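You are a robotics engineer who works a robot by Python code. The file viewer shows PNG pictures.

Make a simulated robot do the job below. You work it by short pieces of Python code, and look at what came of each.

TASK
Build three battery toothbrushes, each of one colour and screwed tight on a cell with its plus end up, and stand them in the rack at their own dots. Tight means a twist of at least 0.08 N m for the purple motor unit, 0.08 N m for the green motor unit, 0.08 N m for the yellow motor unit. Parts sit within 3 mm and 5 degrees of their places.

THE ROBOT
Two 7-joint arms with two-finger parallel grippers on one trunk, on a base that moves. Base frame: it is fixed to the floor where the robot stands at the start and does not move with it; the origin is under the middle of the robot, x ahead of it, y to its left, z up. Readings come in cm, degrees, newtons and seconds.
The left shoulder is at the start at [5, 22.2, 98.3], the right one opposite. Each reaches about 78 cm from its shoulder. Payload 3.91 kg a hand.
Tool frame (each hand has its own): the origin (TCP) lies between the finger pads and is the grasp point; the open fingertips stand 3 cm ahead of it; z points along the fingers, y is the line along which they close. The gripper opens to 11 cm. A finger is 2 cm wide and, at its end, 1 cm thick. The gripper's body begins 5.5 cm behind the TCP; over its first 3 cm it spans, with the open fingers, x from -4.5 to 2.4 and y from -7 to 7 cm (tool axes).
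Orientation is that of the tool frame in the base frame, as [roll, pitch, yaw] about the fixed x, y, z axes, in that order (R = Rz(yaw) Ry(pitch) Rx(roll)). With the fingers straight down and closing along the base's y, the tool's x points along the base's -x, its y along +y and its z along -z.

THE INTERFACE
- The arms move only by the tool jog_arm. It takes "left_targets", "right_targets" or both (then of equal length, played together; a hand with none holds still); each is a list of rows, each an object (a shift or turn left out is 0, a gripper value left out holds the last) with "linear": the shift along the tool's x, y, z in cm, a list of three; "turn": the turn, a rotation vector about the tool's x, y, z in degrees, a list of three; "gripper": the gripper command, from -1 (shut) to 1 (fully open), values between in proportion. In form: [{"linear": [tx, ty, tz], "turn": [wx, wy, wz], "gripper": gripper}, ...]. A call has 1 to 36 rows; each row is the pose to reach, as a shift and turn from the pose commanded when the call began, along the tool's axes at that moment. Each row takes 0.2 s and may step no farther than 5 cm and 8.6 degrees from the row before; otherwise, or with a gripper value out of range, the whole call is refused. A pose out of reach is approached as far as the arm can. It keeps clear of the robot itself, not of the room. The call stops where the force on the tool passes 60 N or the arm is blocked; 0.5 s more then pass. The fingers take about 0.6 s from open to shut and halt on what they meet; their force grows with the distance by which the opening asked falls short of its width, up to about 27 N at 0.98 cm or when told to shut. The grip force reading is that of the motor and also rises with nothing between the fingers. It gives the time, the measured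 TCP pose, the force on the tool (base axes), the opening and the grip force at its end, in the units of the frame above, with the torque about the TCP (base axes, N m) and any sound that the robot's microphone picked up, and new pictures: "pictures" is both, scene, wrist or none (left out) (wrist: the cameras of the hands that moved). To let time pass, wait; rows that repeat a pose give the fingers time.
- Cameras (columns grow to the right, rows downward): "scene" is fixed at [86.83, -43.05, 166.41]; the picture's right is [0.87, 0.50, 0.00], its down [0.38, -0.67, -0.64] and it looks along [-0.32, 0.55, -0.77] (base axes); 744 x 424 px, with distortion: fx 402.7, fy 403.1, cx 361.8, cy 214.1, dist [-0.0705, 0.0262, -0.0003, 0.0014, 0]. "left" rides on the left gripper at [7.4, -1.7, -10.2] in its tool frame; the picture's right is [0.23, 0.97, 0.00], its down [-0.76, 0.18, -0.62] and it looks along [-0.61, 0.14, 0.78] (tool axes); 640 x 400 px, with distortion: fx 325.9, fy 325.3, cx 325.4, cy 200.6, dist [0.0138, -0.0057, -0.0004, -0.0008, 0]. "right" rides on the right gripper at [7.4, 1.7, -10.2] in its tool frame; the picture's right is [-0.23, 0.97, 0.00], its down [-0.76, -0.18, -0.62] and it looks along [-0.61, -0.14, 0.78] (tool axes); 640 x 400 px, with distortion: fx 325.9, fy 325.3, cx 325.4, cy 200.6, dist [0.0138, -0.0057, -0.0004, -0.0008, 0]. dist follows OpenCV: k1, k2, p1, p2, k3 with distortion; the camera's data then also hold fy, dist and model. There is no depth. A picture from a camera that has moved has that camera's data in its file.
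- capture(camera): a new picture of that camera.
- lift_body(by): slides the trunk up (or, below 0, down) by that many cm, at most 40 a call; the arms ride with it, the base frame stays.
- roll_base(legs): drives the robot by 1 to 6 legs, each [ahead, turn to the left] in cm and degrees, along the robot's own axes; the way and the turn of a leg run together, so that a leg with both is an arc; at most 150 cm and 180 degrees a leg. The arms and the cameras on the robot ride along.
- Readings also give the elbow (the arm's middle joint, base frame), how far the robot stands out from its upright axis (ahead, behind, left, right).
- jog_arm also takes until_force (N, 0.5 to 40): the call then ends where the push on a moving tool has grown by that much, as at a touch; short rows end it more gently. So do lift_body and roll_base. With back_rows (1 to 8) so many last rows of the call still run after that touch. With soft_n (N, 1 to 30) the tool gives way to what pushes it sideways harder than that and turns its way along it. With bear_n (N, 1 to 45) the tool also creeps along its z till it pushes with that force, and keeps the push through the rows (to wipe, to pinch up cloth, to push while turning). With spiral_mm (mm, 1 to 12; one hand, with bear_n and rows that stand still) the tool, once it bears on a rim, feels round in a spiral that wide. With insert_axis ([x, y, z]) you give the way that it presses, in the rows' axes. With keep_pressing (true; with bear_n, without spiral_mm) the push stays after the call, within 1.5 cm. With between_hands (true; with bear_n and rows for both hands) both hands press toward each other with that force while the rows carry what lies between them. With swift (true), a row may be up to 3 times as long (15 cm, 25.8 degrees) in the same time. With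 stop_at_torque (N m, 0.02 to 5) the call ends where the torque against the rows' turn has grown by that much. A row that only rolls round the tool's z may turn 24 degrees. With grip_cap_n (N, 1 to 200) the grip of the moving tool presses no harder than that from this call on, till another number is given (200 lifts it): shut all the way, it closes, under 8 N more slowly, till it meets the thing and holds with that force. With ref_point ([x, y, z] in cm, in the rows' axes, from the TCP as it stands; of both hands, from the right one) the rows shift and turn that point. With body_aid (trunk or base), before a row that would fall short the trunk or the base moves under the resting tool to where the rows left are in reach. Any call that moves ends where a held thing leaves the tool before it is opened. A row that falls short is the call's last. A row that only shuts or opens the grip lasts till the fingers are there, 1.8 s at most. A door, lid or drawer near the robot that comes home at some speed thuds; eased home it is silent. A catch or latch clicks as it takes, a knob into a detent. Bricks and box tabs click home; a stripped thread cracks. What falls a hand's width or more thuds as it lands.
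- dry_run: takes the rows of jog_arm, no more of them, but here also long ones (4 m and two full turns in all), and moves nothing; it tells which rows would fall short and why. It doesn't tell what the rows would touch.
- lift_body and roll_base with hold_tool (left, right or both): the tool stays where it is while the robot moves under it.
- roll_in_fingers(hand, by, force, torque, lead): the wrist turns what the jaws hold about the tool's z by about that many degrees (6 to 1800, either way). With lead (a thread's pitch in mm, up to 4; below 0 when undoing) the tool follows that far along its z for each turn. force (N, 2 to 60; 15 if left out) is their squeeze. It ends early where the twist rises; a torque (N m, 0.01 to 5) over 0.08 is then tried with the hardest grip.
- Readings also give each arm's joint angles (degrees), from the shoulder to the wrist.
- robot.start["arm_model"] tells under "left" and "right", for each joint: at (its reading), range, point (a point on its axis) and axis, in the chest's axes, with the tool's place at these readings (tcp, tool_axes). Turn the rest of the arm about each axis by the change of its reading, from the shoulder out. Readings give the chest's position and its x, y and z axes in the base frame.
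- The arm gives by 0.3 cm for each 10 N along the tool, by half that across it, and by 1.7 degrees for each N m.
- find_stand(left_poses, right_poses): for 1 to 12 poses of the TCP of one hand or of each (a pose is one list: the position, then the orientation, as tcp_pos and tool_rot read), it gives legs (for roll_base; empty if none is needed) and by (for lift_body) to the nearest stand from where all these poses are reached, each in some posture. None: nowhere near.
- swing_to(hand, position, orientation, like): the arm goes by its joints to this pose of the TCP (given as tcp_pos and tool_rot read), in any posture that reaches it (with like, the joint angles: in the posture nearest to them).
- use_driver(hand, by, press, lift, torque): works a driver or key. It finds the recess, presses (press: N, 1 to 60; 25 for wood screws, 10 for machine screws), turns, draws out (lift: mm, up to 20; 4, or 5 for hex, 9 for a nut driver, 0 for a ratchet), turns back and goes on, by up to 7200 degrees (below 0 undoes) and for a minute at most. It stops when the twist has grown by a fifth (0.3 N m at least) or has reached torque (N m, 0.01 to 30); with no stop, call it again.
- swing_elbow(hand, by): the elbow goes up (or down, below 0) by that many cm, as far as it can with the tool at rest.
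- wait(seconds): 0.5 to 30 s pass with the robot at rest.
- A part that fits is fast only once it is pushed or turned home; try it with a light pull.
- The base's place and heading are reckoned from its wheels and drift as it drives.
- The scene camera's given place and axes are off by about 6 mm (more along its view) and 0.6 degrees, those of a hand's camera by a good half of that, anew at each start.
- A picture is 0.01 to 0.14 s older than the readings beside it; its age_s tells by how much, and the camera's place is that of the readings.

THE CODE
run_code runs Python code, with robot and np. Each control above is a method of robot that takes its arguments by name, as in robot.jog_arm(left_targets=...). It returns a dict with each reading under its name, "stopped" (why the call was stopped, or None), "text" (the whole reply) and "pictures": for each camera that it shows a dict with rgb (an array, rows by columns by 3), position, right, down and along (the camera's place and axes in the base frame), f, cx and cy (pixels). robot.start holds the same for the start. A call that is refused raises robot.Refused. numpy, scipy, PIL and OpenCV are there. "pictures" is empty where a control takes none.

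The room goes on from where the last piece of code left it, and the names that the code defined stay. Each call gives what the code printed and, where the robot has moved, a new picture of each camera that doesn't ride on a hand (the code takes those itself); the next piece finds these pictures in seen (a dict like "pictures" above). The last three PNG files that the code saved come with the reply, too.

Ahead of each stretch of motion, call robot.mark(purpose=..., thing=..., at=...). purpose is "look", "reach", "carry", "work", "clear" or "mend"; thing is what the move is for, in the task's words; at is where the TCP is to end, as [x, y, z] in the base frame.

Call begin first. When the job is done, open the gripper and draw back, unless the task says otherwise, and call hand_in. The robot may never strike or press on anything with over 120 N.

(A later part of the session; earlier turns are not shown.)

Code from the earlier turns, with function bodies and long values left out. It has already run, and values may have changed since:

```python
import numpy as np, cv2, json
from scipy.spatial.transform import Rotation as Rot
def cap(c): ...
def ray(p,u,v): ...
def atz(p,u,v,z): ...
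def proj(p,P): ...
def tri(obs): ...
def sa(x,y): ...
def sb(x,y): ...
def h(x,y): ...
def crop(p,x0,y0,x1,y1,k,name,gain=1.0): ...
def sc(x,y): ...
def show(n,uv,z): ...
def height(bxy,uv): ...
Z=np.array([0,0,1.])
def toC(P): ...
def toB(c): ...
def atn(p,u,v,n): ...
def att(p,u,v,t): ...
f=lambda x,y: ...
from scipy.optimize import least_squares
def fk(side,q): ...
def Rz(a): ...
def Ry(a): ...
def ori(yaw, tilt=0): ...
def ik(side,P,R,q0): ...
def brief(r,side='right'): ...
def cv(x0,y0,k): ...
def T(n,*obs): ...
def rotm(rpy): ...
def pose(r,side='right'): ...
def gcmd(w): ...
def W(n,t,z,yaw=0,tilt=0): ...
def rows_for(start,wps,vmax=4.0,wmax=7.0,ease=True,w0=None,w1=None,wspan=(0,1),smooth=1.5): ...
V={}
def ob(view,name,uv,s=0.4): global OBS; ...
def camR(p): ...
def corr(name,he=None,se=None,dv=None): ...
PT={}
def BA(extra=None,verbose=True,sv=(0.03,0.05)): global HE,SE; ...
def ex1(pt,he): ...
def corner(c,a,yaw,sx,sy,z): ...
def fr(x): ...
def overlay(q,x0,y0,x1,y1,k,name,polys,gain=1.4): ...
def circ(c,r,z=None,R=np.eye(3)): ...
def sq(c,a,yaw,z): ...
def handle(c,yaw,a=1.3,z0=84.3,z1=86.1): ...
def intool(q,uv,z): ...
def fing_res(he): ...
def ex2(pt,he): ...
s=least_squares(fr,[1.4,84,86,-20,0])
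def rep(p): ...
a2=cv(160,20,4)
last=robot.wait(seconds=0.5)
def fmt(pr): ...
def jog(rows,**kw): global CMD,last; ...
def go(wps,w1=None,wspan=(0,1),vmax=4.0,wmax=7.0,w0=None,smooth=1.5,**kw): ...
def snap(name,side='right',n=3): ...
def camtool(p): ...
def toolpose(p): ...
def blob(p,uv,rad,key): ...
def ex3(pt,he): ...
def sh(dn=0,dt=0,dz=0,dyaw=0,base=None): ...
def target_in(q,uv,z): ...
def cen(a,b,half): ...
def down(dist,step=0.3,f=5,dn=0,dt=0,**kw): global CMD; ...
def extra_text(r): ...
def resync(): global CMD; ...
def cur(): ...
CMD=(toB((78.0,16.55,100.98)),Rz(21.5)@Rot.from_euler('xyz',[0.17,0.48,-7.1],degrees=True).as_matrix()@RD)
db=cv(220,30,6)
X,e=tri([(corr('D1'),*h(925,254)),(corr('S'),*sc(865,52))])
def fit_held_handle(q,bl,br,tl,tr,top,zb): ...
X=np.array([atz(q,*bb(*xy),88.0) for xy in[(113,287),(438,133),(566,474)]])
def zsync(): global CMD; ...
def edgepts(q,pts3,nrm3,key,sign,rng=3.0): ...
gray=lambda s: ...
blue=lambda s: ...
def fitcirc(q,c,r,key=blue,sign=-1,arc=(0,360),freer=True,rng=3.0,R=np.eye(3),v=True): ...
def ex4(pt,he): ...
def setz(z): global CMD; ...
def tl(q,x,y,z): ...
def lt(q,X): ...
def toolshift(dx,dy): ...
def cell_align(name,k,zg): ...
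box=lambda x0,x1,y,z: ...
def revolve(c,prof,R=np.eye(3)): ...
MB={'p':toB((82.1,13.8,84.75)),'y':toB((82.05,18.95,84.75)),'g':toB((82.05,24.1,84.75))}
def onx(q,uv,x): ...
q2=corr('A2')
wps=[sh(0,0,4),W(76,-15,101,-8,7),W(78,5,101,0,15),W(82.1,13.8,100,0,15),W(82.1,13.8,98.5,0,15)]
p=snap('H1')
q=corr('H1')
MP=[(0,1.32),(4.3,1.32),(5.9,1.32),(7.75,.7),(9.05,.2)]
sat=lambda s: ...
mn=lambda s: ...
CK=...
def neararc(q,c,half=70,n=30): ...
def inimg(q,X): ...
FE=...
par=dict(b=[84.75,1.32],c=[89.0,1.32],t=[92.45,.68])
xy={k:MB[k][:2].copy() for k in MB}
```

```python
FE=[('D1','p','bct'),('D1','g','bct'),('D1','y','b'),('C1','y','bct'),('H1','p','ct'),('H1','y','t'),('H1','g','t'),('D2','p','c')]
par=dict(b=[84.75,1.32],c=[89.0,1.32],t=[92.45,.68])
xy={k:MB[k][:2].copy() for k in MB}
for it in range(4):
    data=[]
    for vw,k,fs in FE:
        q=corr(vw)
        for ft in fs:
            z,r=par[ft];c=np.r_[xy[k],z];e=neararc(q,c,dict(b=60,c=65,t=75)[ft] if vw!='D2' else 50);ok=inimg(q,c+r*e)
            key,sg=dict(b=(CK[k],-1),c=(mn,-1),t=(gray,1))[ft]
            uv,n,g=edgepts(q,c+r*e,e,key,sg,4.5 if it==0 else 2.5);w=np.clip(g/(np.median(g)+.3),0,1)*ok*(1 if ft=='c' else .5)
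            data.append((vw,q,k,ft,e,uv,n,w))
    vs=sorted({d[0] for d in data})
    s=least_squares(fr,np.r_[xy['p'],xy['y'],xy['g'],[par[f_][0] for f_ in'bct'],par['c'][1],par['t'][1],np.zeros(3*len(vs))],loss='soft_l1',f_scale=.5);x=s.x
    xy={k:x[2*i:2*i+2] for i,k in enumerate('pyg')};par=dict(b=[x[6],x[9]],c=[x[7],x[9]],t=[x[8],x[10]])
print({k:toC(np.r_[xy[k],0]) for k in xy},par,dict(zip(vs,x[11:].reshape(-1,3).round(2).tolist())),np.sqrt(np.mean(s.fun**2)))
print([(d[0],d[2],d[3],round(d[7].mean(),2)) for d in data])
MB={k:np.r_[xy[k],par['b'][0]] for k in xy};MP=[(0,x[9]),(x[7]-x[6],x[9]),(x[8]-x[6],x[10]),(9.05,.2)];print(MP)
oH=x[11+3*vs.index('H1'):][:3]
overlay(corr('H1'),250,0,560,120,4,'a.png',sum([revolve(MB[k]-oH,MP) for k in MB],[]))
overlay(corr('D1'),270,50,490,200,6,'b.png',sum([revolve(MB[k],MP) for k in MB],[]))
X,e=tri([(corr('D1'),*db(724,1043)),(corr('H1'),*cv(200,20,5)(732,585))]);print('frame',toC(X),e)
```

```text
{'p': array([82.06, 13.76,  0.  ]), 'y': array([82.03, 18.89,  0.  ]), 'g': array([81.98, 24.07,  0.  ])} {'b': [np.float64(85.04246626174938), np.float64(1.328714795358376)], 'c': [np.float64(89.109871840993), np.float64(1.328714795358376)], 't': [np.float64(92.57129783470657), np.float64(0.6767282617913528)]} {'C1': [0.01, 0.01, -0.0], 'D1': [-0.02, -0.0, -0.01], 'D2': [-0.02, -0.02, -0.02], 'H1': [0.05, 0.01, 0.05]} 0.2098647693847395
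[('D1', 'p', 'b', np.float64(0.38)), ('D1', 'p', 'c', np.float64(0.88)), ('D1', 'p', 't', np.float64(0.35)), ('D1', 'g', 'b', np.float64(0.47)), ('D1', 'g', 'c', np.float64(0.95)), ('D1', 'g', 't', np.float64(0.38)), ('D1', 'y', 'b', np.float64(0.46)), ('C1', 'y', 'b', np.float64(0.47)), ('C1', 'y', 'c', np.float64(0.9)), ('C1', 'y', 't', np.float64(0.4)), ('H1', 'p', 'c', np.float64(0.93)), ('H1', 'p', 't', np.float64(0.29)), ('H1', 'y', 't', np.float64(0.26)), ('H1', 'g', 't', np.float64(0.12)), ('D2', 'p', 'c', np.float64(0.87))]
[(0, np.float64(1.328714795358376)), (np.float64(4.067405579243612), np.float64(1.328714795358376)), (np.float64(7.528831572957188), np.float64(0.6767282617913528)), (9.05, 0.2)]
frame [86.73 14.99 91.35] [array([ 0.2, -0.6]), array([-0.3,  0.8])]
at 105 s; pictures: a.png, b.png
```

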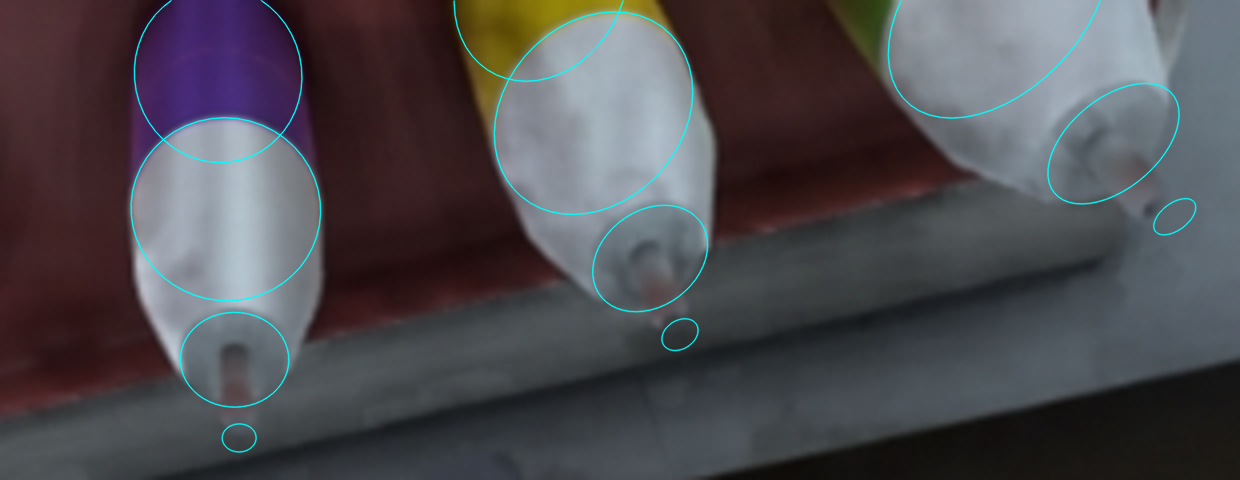

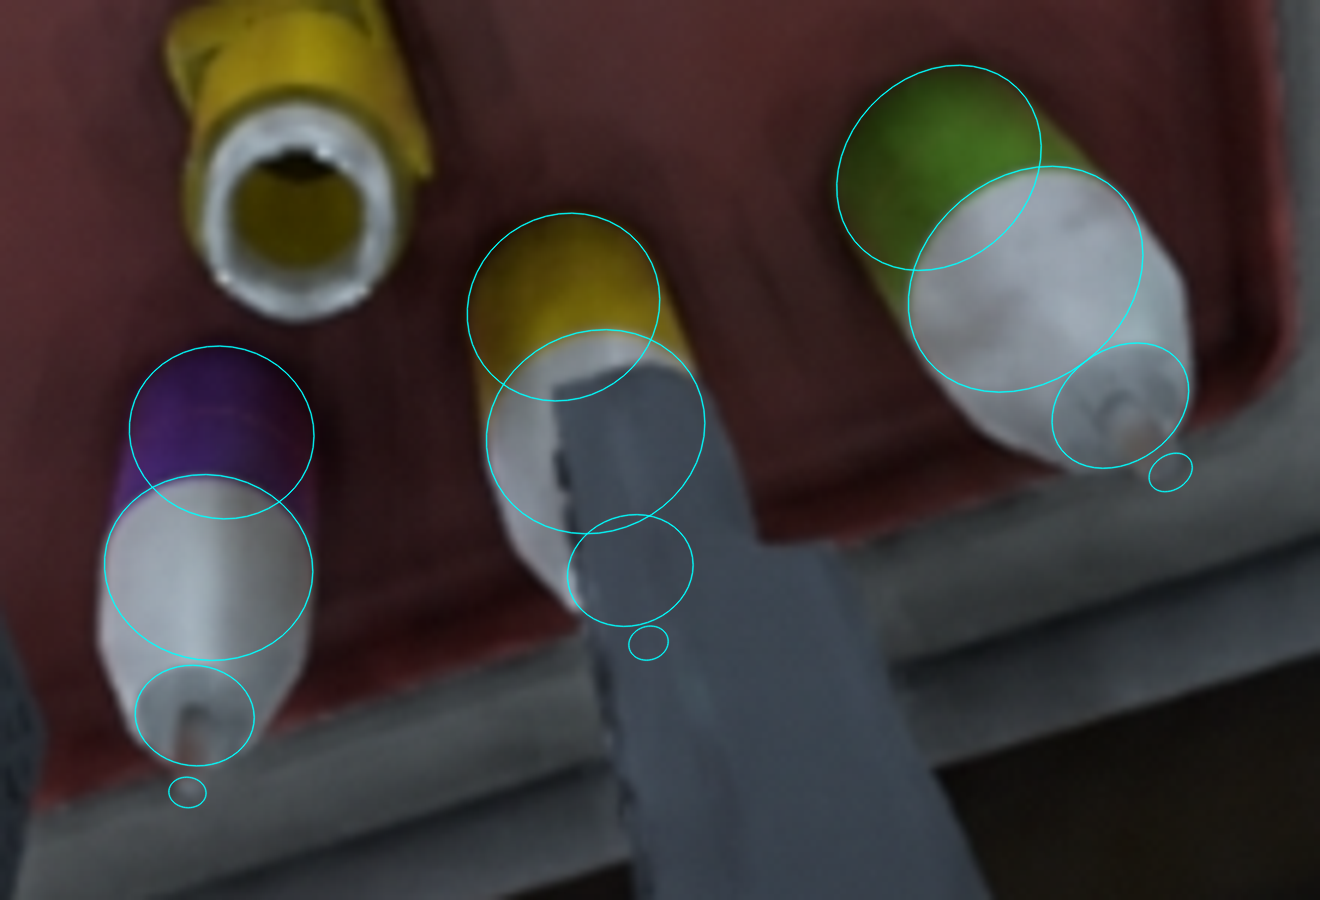

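```python
q=corr('H1');d=toC(MB['p']-oH-q['tool'][0]);print(d)
go([sh(d[0],d[1],-2),sh(d[0],d[1],89.75-CMD[0][2]-.08)],vmax=2.2)
p=snap('H2');q=corr('H2')
MP=[(-.15,1.33),(4.07,1.33),(7.53,.68),(8.68,.2)]
overlay(q,200,40,440,270,5,'a.png',revolve(MB['p'],MP))
```

```text
[ -0.03  -0.08 -13.57]
t 106.8 stop None | C [82.08 13.73 89.64] rot [179.9, 15.0, -158.3] F [-0.6, 0.1, -0.2] M [0.03, -0.05, 0.03] w 3.59 gf 0.0 q [78.7, 27.2, -86.5, 88.9, -114.8, 85.7, -98.2] elb [ 70. -15. 110.]
['robot x, y, heading: [24.62, 16.84, 40.9]']
cmd [82.07 13.72 89.67] [  0. -15.  -0.] | read [82.08 13.73 89.64] [  0.1 -15.    0.2]
cam-derived [82.02 13.82 89.59] [  0.14 -14.92   0.1 ]
at 107 s; pictures: scene, a.png
```

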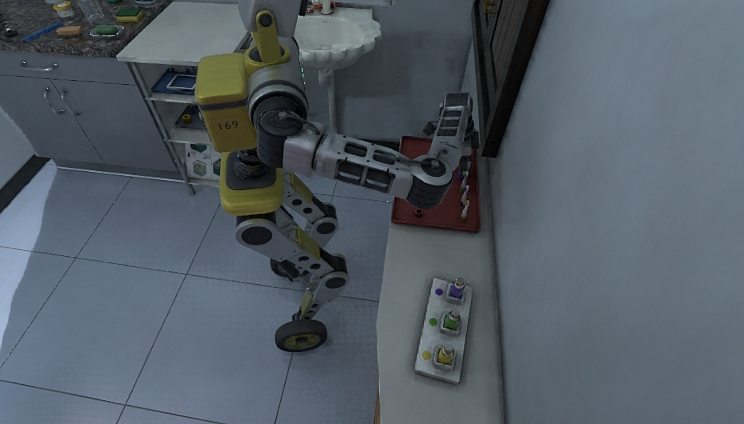

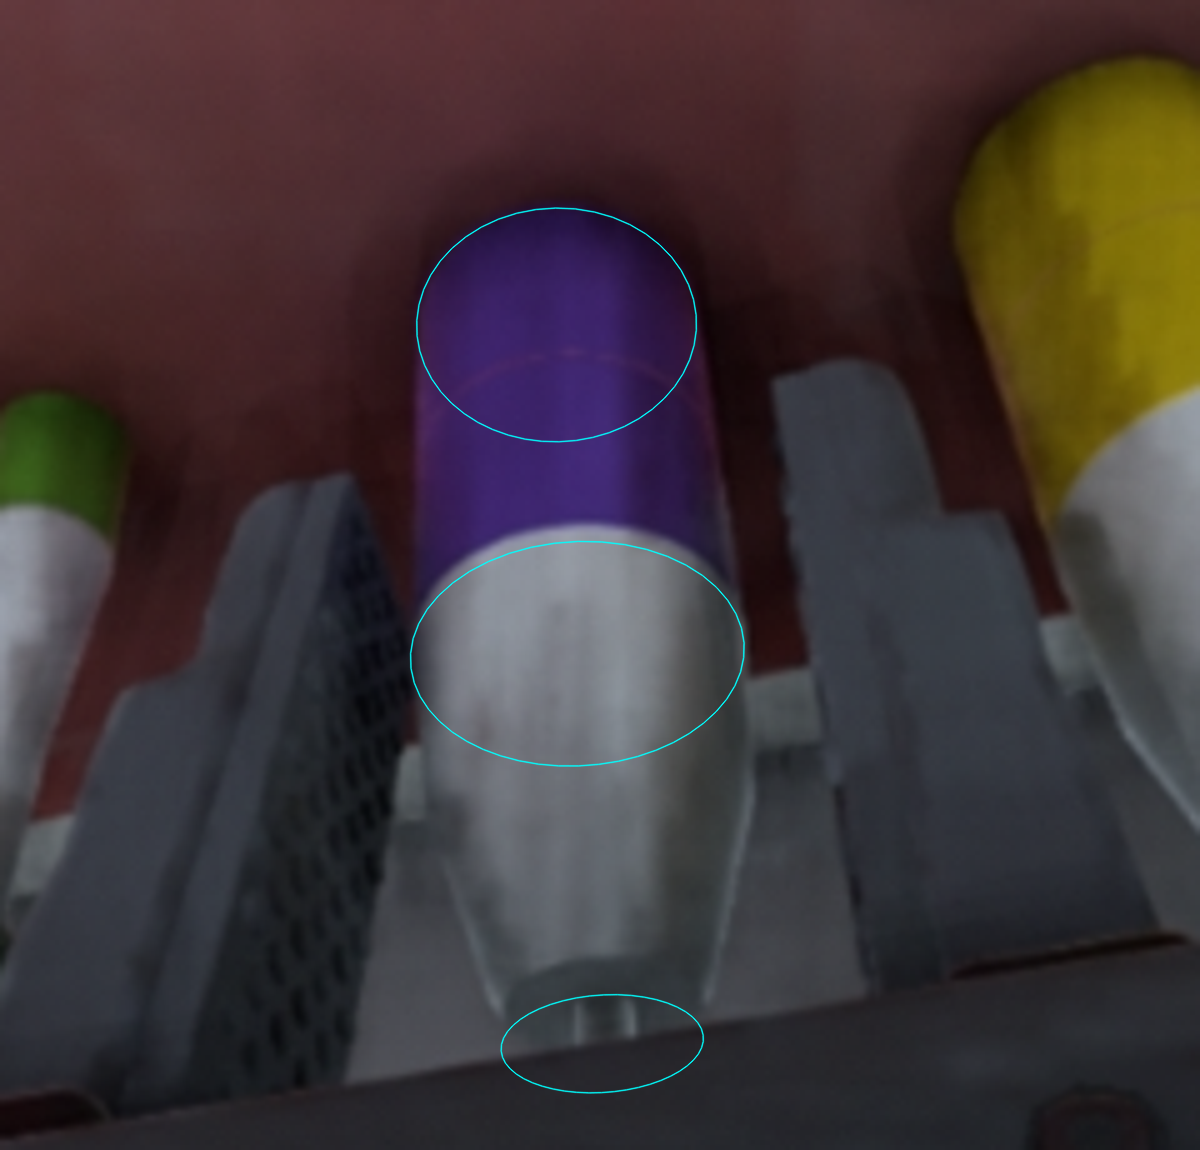

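```python
jog([{'gripper':-1}])
p=snap('H3')
assert 2.3<last['right_gripper_width']<2.8
robot.mark(purpose='carry',thing='purple motor unit',at=toB((80.3,-25.35,96.3)).tolist())
go([sh(0,0,3),W(79,12,98,0,15),W(77.5,-5,101,-7,15),W(80.3,-25.35,101,-15,15),W(80.3,-25.35,99.4,-15,15)],vmax=3.5,smooth=1.6)
p=snap('H4');q=corr('H4')
crop(p,200,0,440,270,4,'a.png',1.3);crop(V['H3'],200,0,440,270,4,'b.png',1.5)
```

```text
t 107.4 stop None | C [82.07 13.75 89.65] rot [179.9, 15.0, -158.3] F [-0.6, -0.3, 1.0] M [0.02, 0.01, -0.03] w 2.6 gf 27.1 q [78.7, 27.2, -86.5, 88.9, -114.8, 85.7, -98.2] elb [ 70. -15. 110.]
['right_mean force: [-0.02, -0.05, 0.68]', 'robot x, y, heading: [24.62, 16.84, 40.9]']
cmd [82.07 13.72 89.67] [  0. -15.  -0.] | read [82.07 13.75 89.65] [  0.1 -15.    0.2]
cam-derived [82.   13.83 89.61] [  0.18 -14.93   0.1 ]
t 111.1 stop None | C [ 80.17 -25.32  99.45] rot [179.9, 15.2, -173.4] F [-0.1, 0.4, -0.4] M [0.0, -0.02, 0.01] w 2.6 gf 26.8 q [80.1, 93.0, -74.2, 111.7, -99.4, 86.1, -126.7] elb [ 52. -40. 115.]
['robot x, y, heading: [24.62, 16.84, 40.9]']
cmd [ 80.3  -25.35  99.4 ] [  0. -15. -15.] | read [ 80.17 -25.32  99.45] [  0.1 -15.2 -14.9]
cam-derived [ 80.32 -25.25  99.41] [  0.13 -14.98 -14.92]
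at 111 s; pictures: scene, a.png, b.png
```

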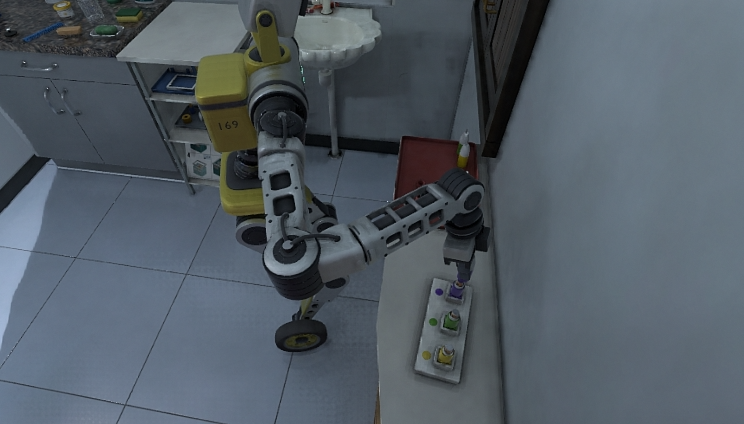

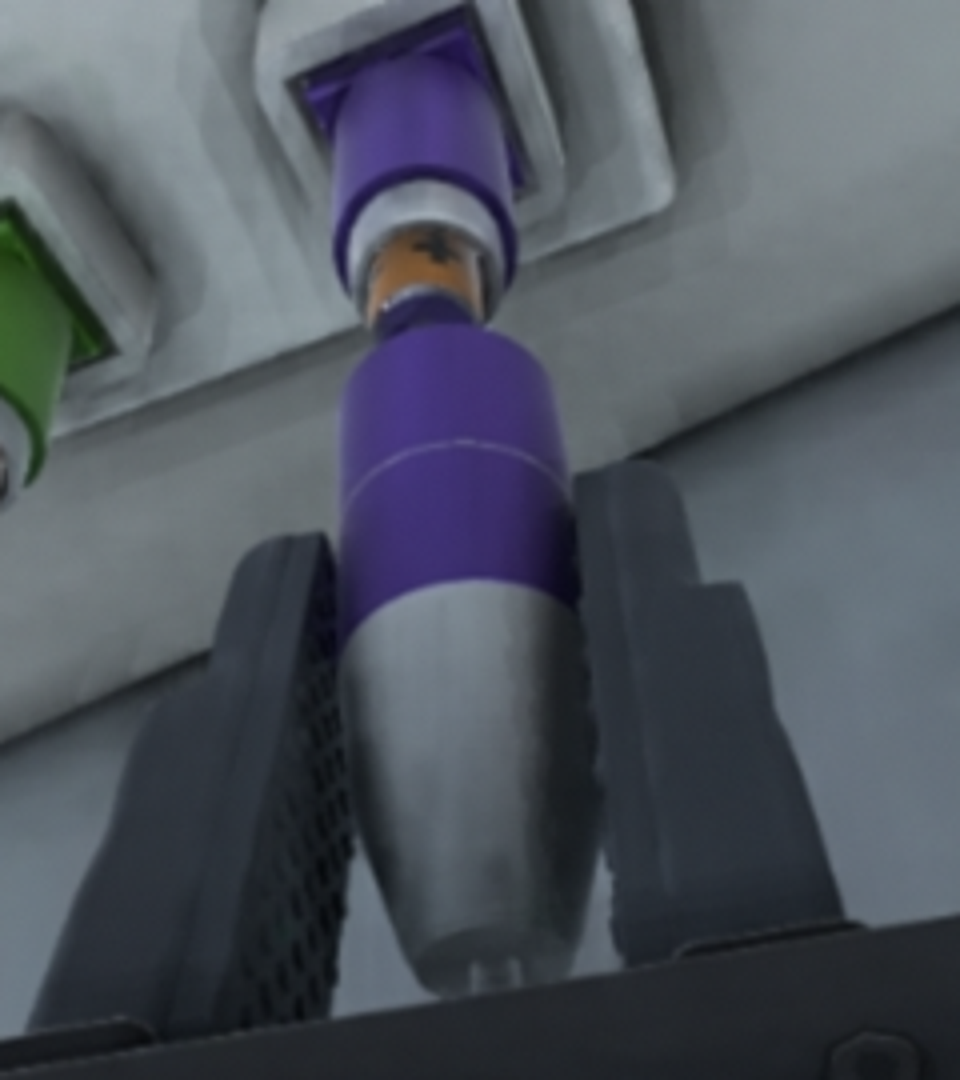

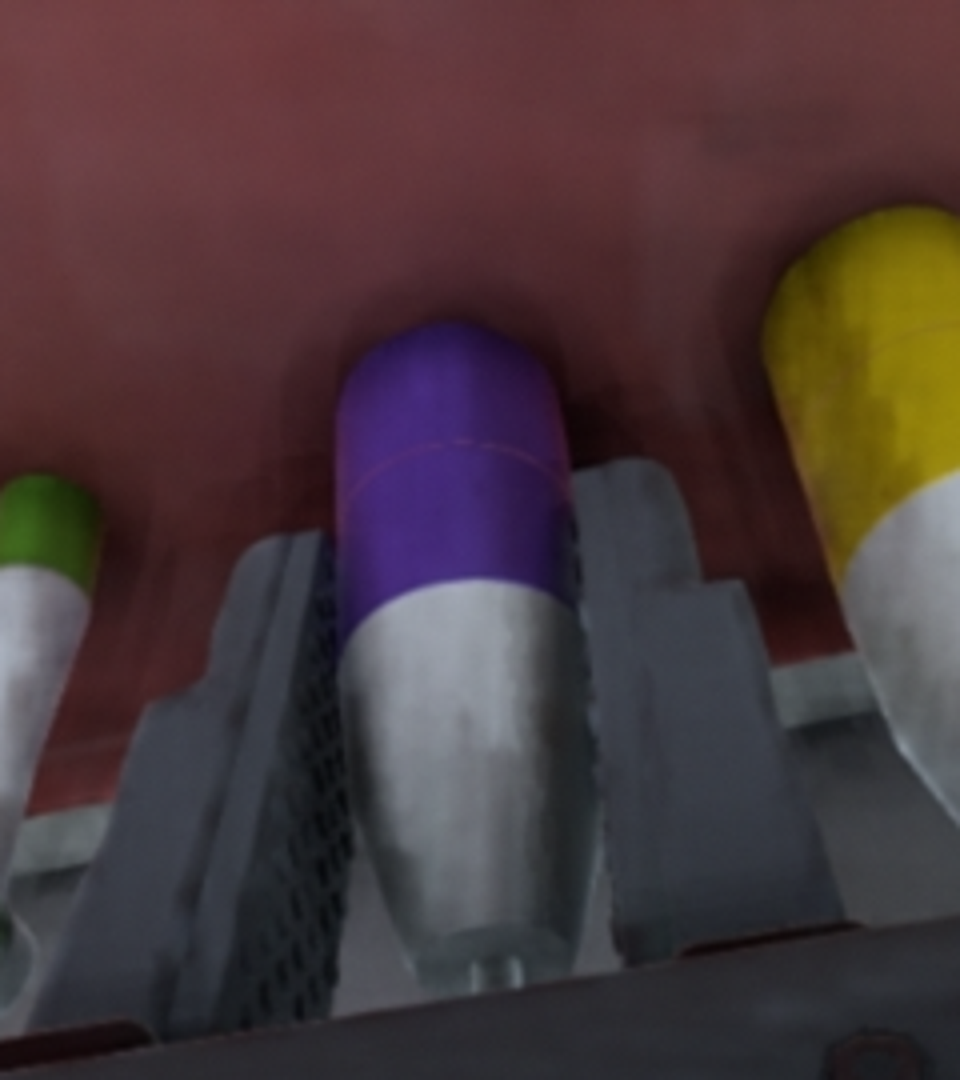

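```python
FE=[('D1','p','bct'),('D1','g','bct'),('D1','y','b'),('C1','y','bct'),('H1','p','ct'),('H1','y','t'),('D2','p','c'),('H2','p','bct'),('H2','y','bc')]
par=dict(b=[84.9,1.32],c=[89.0,1.32],t=[92.35,.68])
for it in range(5):
    data=[]
    for vw,k,fs in FE:
        q=corr(vw)
        for ft in fs:
            z,r=par[ft];c=np.r_[xy[k],z];e=neararc(q,c,dict(b=60,c=60,t=60)[ft] if vw!='D2' else 50);ok=inimg(q,c+r*e)
            key,sg=dict(b=(CK[k],-1),c=(mn,-1),t=(gray,1))[ft]
            uv,n,g=edgepts(q,c+r*e,e,key,sg,4.5 if it<2 else 2.5);w=np.clip(g/(np.median(g)+.3),0,1)*ok*(1 if ft=='c' else .5)
            data.append((vw,q,k,ft,e,uv,n,w))
    vs=sorted({d[0] for d in data})
    s=least_squares(fr,np.r_[xy['p'],xy['y'],xy['g'],[par[f_][0] for f_ in'bct'],par['c'][1],par['t'][1],np.zeros(3*len(vs))],loss='soft_l1',f_scale=.5);x=s.x
    xy={k:x[2*i:2*i+2] for i,k in enumerate('pyg')};par=dict(b=[x[6],x[9]],c=[x[7],x[9]],t=[x[8],x[10]])
print({k:toC(np.r_[xy[k],0]) for k in xy},np.round(list(par.values()),2),dict(zip(vs,x[11:].reshape(-1,3).round(2).tolist())),np.sqrt(np.mean(s.fun**2)))
MB={k:np.r_[xy[k],par['b'][0]] for k in xy};MP=[(0,x[9]),(x[7]-x[6],x[9]),(x[8]-x[6],x[10])];print(np.round(MP,2))
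o2=x[11+3*vs.index('H2'):][:3];q2=corr('H2');HM=lt(q2,MB['p']-o2);print('bottom in tool',HM)
overlay(q2,200,40,440,270,4,'b.png',revolve(MB['p']-o2,MP))
def fit_motor(q,c0,k,zprior=.06,tiltprior=.5,feats='bct'):
    # fit base position and lean of a motor unit; returns base centre, axis rotation
    x=np.zeros(5)
    for it in range(4):
        Rm=Rot.from_rotvec([x[3],x[4],0],degrees=True).as_matrix();data=[]
        for ft,(z,r) in zip('bct',MP):
            if ft not in feats: continue
            c=c0+x[:3]+Rm@[0,0,z];e=neararc(q,c,55);ok=inimg(q,c+r*e)
            key,sg=dict(b=(CK[k],-1),c=(mn,-1),t=(gray,0))[ft]
            uv,n,g=edgepts(q,c+r*e@Rm.T,e,key,sg,5 if it<2 else 2.5);w=np.clip(g/(np.median(g)+.3),0,1)*ok*dict(b=.7,c=1,t=.4)[ft];data.append((z,r,e,uv,n,w))
        def f_(x):
            Rm=Rot.from_rotvec([x[3],x[4],0],degrees=True).as_matrix()
            return np.r_[np.concatenate([((proj(q,c0+x[:3]+(np.array([0,0,z])+r*e)@Rm.T)-uv)*n).sum(1)*w for z,r,e,uv,n,w in data]),x[2]/zprior,x[3:]/tiltprior]
        s=least_squares(f_,x,loss='soft_l1',f_scale=.5);x=s.x
    print('motor fit shift',toC(x[:3]),'lean',x[3:],'rms',np.sqrt(np.mean(s.fun**2)).round(2))
    return c0+x[:3],Rot.from_rotvec([x[3],x[4],0],degrees=True).as_matrix()
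q=corr('H4');mb,Rm=fit_motor(q,tl(q,*HM),'p');print('motor bottom',toC(mb),lt(q,mb))
cn2,r2=fitcirc(q,PT['np']-Z*.85,1.05,gray,-1,arc=(80,250),rng=4,freer=False)
print('offset',toC(cn2-mb))
overlay(q,250,0,390,270,5,'a.png',revolve(mb,MP,Rm)+[circ(cn2,1.05),circ(cn2+Z*.85,1.05),circ(cn2+Z*2.1,.7)],1.3)
```

```text
{'p': array([82.13, 13.74,  0.  ]), 'y': array([82.09, 18.88,  0.  ]), 'g': array([82.05, 24.1 ,  0.  ])} [[84.84  1.32]
 [88.95  1.32]
 [92.61  0.76]] {'C1': [-0.01, -0.01, -0.02], 'D1': [-0.01, 0.01, -0.01], 'D2': [-0.05, -0.0, -0.04], 'H1': [0.06, 0.01, 0.06], 'H2': [0.04, -0.01, 0.06]} 0.19028629403124434
[[0.   1.32]
 [4.11 1.32]
 [7.77 0.76]]
bottom in tool [1.22 0.   4.71]
motor fit shift [ 0.02  0.04 -0.01] lean [-0.26  0.  ] rms 0.25
motor bottom [ 80.34 -25.28  94.55] [1.21 0.05 4.71]
circ [ 80.24 -25.42  90.96] r 1.05 rms 0.14
offset [-0.1  -0.15 -3.59]
at 111 s; pictures: b.png, a.png
```

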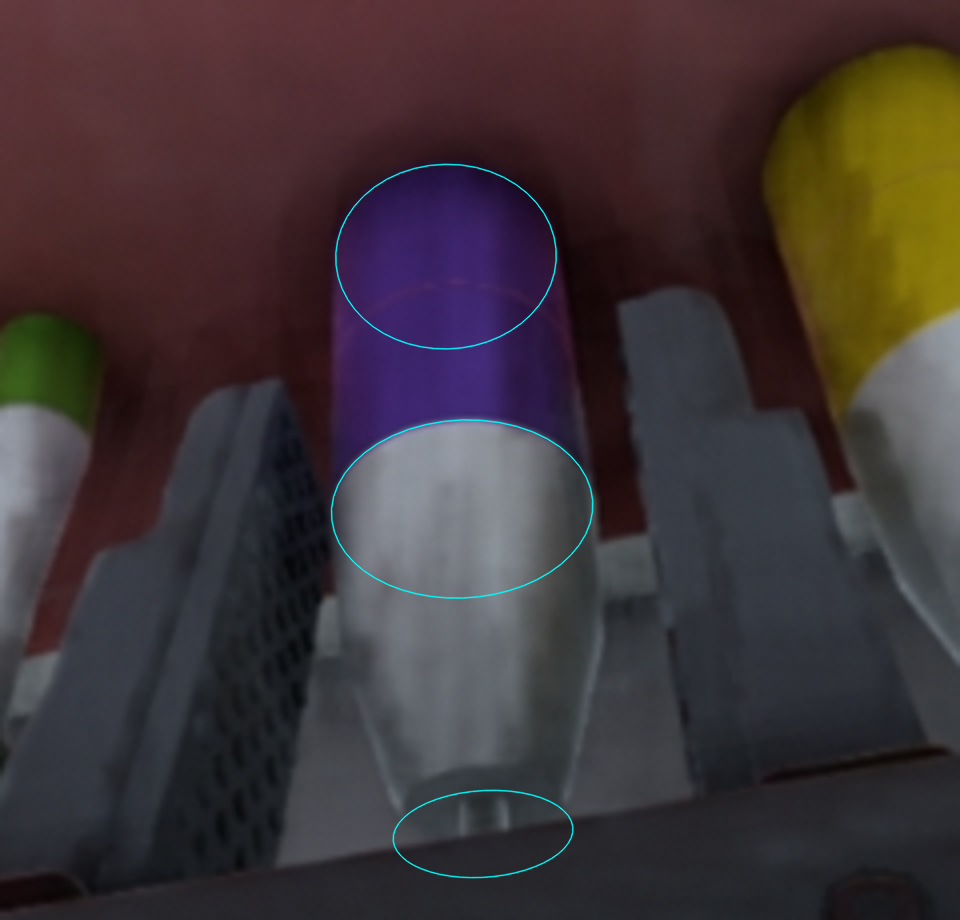

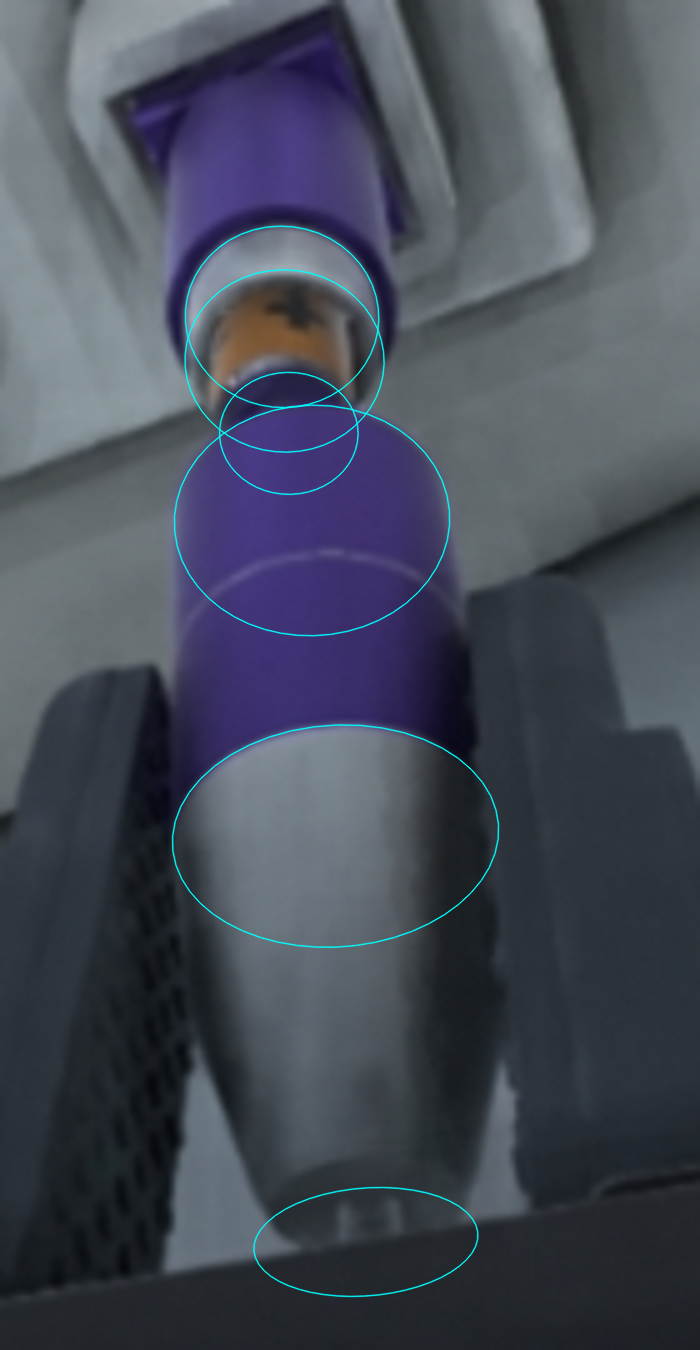

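```python
MP=[(0,1.32),(4.11,1.32),(7.52,.68)]
r=down(3.7,step=.3,f=5,dn=-.08,dt=-.14)
p=snap('H5');q=corr('H5');print('bottom',toC(tl(q,1.21,.05,4.71)))
crop(p,250,0,390,200,6,'a.png',1.3)
```

```text
t 113.8 stop stopped in row 11 (right hand): the force on the tool changed by as much as was asked; the commanded pose now lies on the row's line, as far along as the tool got | C [ 80.19 -25.51  97.24] rot [179.9, 15.2, -173.4] F [-0.7, 0.2, 1.2] M [-0.01, 0.0, 0.0] w 2.6 gf 27.2 q [77.8, 93.6, -75.7, 111.9, -100.6, 82.4, -126.5] elb [ 51. -41. 114.]
['robot x, y, heading: [24.62, 16.84, 40.9]']
cmd [ 80.22 -25.49  95.7 ] [  0. -15. -15.] | read [ 80.19 -25.51  97.24] [  0.1 -15.2 -14.9]
cmd reset [ 80.22 -25.49  97.19] [  0. -15. -15.]
cam-derived [ 80.32 -25.41  97.21] [  0.04 -15.05 -14.84]
bottom [ 80.31 -25.43  92.35]
at 114 s; pictures: scene, a.png
```

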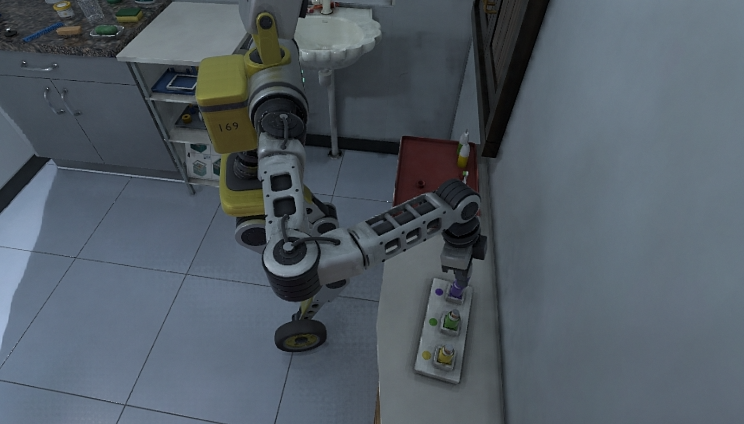

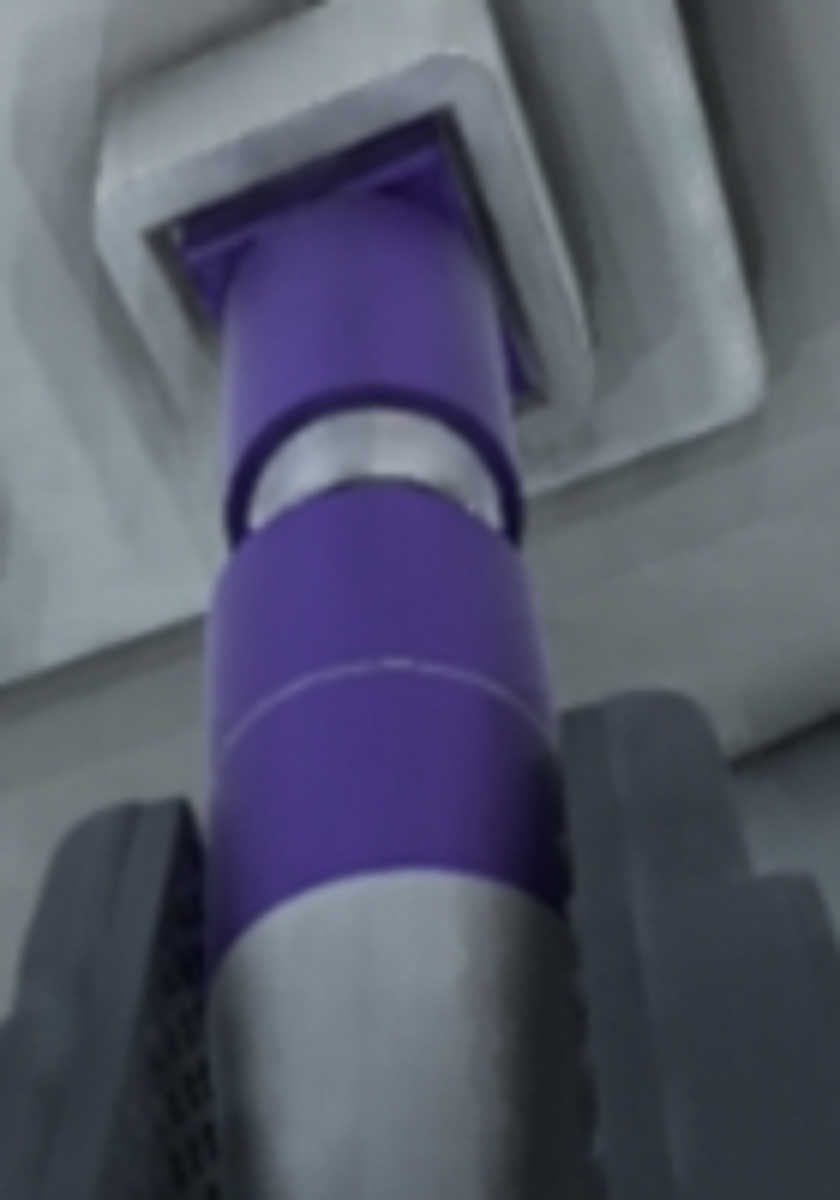

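```python
mb,Rm=fit_motor(q,tl(q,*HM),'p');print('motor bottom',toC(mb),lt(q,mb))
cn2,r2=fitcirc(q,PT['np']-Z*.85,1.05,gray,-1,arc=(110,225),rng=4,freer=False)
print('offset',toC(cn2-mb))
overlay(q,250,0,390,270,5,'a.png',revolve(mb,MP,Rm)+[circ(cn2,1.05),circ(cn2+Z*.85,1.05),circ(cn2,1.25)],1.3)
for vw,k in [('E5','p'),('F2','p'),('F3','g'),('G2','g'),('G3','y')]:
    qq=corr(vw)
    cb_,_=fitcirc(qq,np.r_[PT['s'+k][:2],90.96],1.05,blue if k!='p' else gray,-1,arc=(100,230) if vw in('E5','F3','G3') else (170,280),rng=4,freer=False,v=False)
    ct_,rr=fitcirc(qq,np.r_[cb_[:2],92.95],.7,lambda s:s[...,2]-s[...,0],-1,rng=4,v=False)
    o,d=ray(qq,*proj(qq,ct_)[0]);tt=((cb_-o)[:2]@d[:2])/(d[:2]@d[:2]);print(vw,k,toC(cb_),toC(ct_),round(rr,3),'top z if on axis',(o+tt*d)[2].round(2))
```

```text
motor fit shift [ 0.05  0.02 -0.04] lean [-0.44 -0.  ] rms 0.18
motor bottom [ 80.34 -25.45  92.31] [1.19 0.04 4.76]
circ [ 80.29 -25.36  90.96] r 1.05 rms 0.06
offset [-0.05  0.1  -1.35]
E5 p [ 80.32 -25.35  90.96] [ 80.21 -25.34  92.95] 0.692 top z if on axis 92.77
F2 p [ 80.34 -25.31  90.96] [ 80.23 -25.41  92.95] 0.678 top z if on axis 92.66
F3 g [ 79.31 -32.83  90.96] [ 79.24 -32.79  92.95] 0.691 top z if on axis 92.82
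G2 g [ 79.33 -32.76  90.96] [ 79.28 -32.83  92.95] 0.692 top z if on axis 92.77
G3 y [ 78.35 -40.31  90.96] [ 78.25 -40.28  92.95] 0.696 top z if on axis 92.79
at 114 s; pictures: a.png
```

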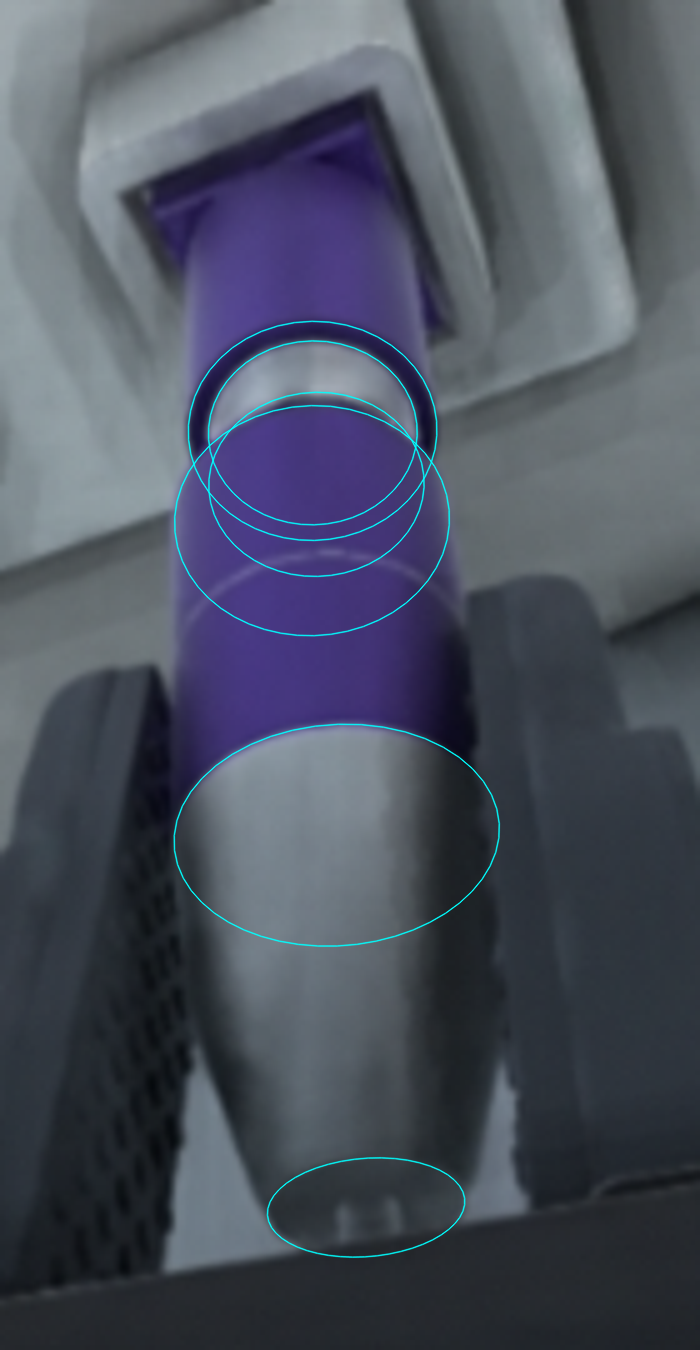

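```python
r=down(1.5,step=.2,f=7,dn=-.04,dt=.1)
p=snap('H6');q=corr('H6')
mb,Rm=fit_motor(q,tl(q,*HM),'p');print('motor bottom',toC(mb),lt(q,mb))
cn2,r2=fitcirc(q,PT['np']-Z*.85,1.05,gray,-1,arc=(120,215),rng=3,freer=False)
print('offset',toC(cn2-mb))
crop(p,250,0,390,200,6,'a.png',1.3)
```

```text
t 115.4 stop stopped in row 5 (right hand): the force on the tool changed by as much as was asked; the commanded pose now lies on the row's line, as far along as the tool got | C [ 80.24 -25.32  97.13] rot [180.0, 15.1, -173.4] F [-0.3, -0.4, 0.1] M [0.0, 0.0, -0.04] w 2.6 gf 27.0 q [77.6, 93.5, -75.6, 112.0, -100.6, 82.5, -126.2] elb [ 52. -40. 114.]
['robot x, y, heading: [24.62, 16.84, 40.9]']
cmd [ 80.18 -25.39  95.69] [  0. -15. -15.] | read [ 80.24 -25.32  97.13] [  0.  -15.1 -14.9]
cmd reset [ 80.18 -25.39  97.08] [  0. -15. -15.]
cam-derived [ 80.32 -25.38  97.23] [  0.04 -15.1  -14.86]
motor fit shift [ 0.05  0.03 -0.04] lean [-0.38 -0.05] rms 0.18
motor bottom [ 80.34 -25.34  92.24] [1.19 0.05 4.75]
circ [ 80.36 -25.39  90.96] r 1.05 rms 0.05
offset [ 0.02 -0.05 -1.28]
at 115 s; pictures: scene, a.png
```

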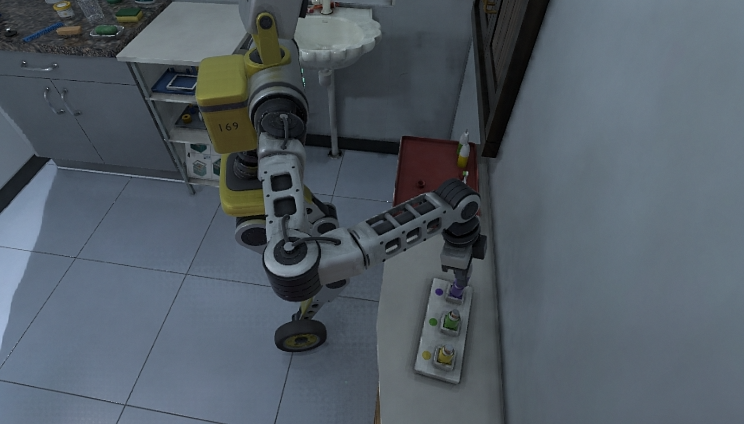

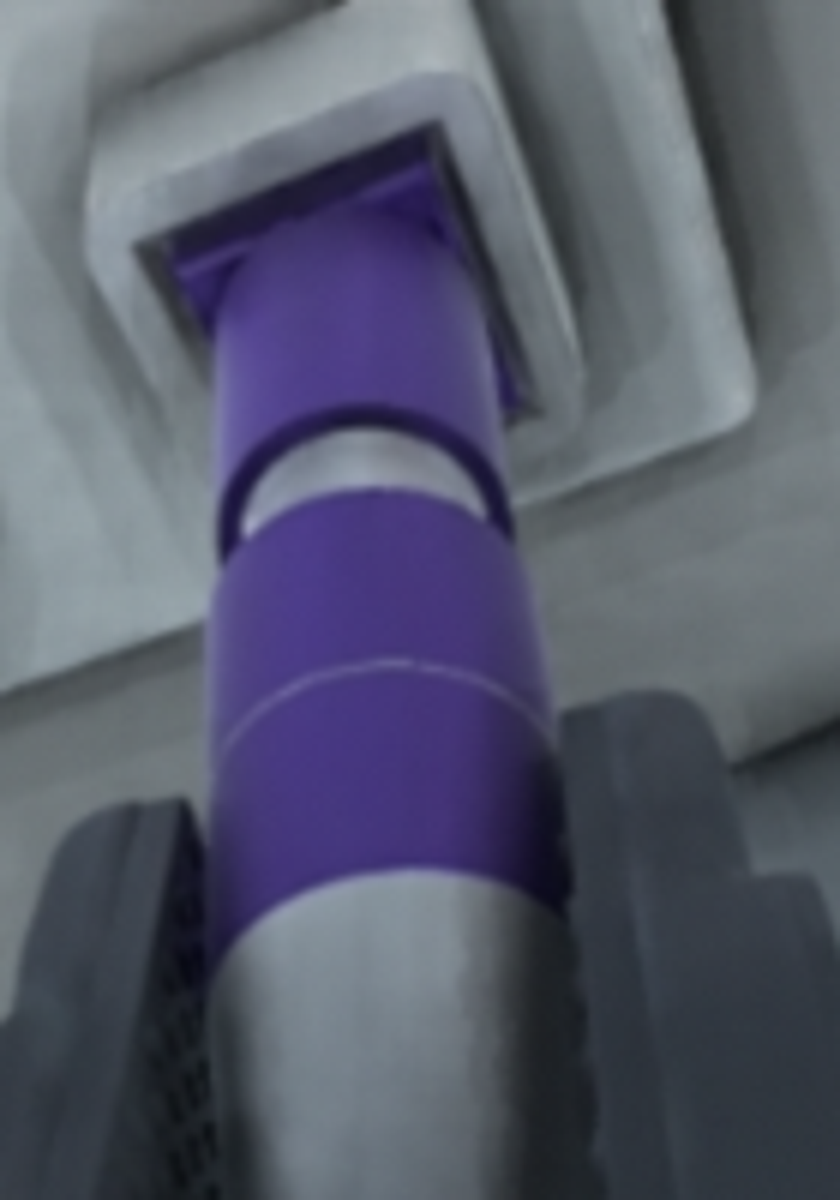

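```python
r=down(1.3,step=.2,f=7,dn=-.12,dt=-.0)
p=snap('H7');q=corr('H7')
mb,Rm=fit_motor(q,tl(q,*HM),'p');print('motor bottom',toC(mb),lt(q,mb))
cn2,r2=fitcirc(q,np.r_[PT['np'][:2],91.1],1.05,gray,-1,arc=(125,205),rng=3,freer=False)
print('offset',toC(cn2-mb))
crop(p,250,0,390,200,6,'a.png',1.3)
```

```text
t 117.3 stop stopped in row 7 (right hand): the force on the tool changed by as much as was asked; the commanded pose now lies on the row's line, as far along as the tool got | C [ 79.97 -25.22  96.62] rot [179.9, 15.2, -173.4] F [1.4, 0.4, 0.8] M [-0.01, -0.02, 0.0] w 2.59 gf 26.6 q [76.8, 93.8, -75.9, 112.5, -101.0, 81.4, -125.8] elb [ 52. -40. 115.]
['robot x, y, heading: [24.62, 16.84, 40.9]']
cmd [ 80.06 -25.39  95.78] [  0. -15. -15.] | read [ 79.97 -25.22  96.62] [  0.1 -15.2 -14.9]
cmd reset [ 80.06 -25.39  96.57] [  0. -15. -15.]
cam-derived [ 80.1  -25.35  96.6 ] [  0.05 -15.09 -14.93]
motor fit shift [ 0.04  0.05 -0.03] lean [-0.2   0.06] rms 0.15
motor bottom [ 80.14 -25.29  91.7 ] [1.2  0.06 4.75]
circ [ 80.19 -25.4   91.1 ] r 1.05 rms 0.37
offset [ 0.05 -0.11 -0.6 ]
at 117 s; pictures: scene, a.png
```

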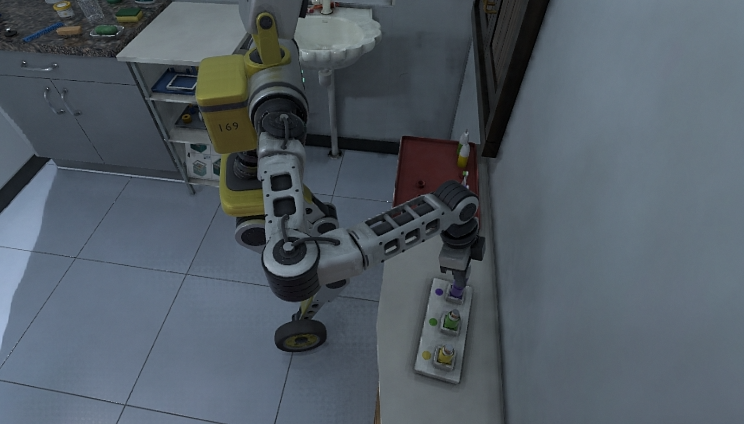

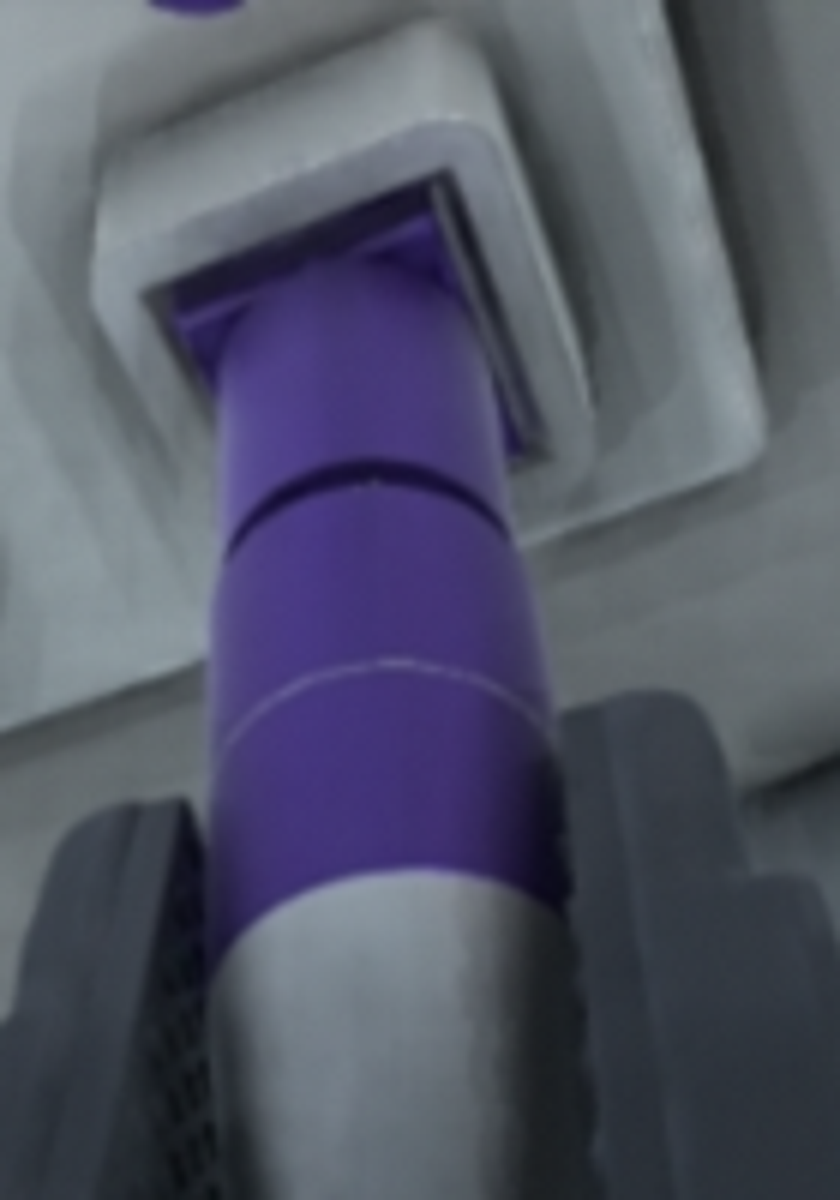

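```python
robot.mark(purpose='work',thing='purple motor unit',at=toB((80.18,-25.36,96.1)).tolist())
jog([{'gripper':gcmd(3.5)}])
go([W(80.17,-25.38,96.55,0,0)],wmax=7)
p=snap('H8');q=corr('H8')
mb,Rm=fit_motor(q,toB((80.19,-25.35,91.68)),'p');print('motor bottom',toC(mb),lt(q,mb),lt(q,mb+Rm@[0,0,4]))
overlay(q,220,40,420,270,5,'a.png',revolve(mb,MP,Rm),1.3)
```

```text
t 117.9 stop None | C [ 80.09 -25.43  96.61] rot [179.9, 15.1, -173.4] F [0.5, -0.7, 0.4] M [0.01, 0.02, -0.01] w 3.47 gf 0.0 q [76.7, 93.9, -75.9, 112.4, -100.9, 81.3, -126.0] elb [ 51. -40. 114.]
['right_mean force: [0.04, -0.28, 0.58]', 'robot x, y, heading: [24.62, 16.84, 40.9]']
cmd [ 80.06 -25.39  96.57] [  0. -15. -15.] | read [ 80.09 -25.43  96.61] [  0.1 -15.1 -14.9]
t 119.2 stop None | C [ 80.22 -25.44  96.64] rot [179.8, 0.1, -158.5] F [0.8, -0.4, -0.1] M [0.03, 0.04, 0.01] w 3.47 gf 0.1 q [77.3, 86.7, -73.9, 99.2, -90.0, 93.2, -148.1] elb [ 55. -39. 114.]
['robot x, y, heading: [24.62, 16.84, 40.9]']
cmd [ 80.17 -25.38  96.55] [-0. -0. -0.] | read [ 80.22 -25.44  96.64] [ 0.2 -0.1 -0. ]
cam-derived [ 80.23 -25.29  96.56] [ 0.28 -0.01  0.08]
motor fit shift [-0.01 -0.11  0.05] lean [-0.06  0.25] rms 0.25
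motor bottom [ 80.18 -25.46  91.73] [ 0.03 -0.11  4.85] [ 0.   -0.09  0.85]
at 119 s; pictures: scene, a.png
```

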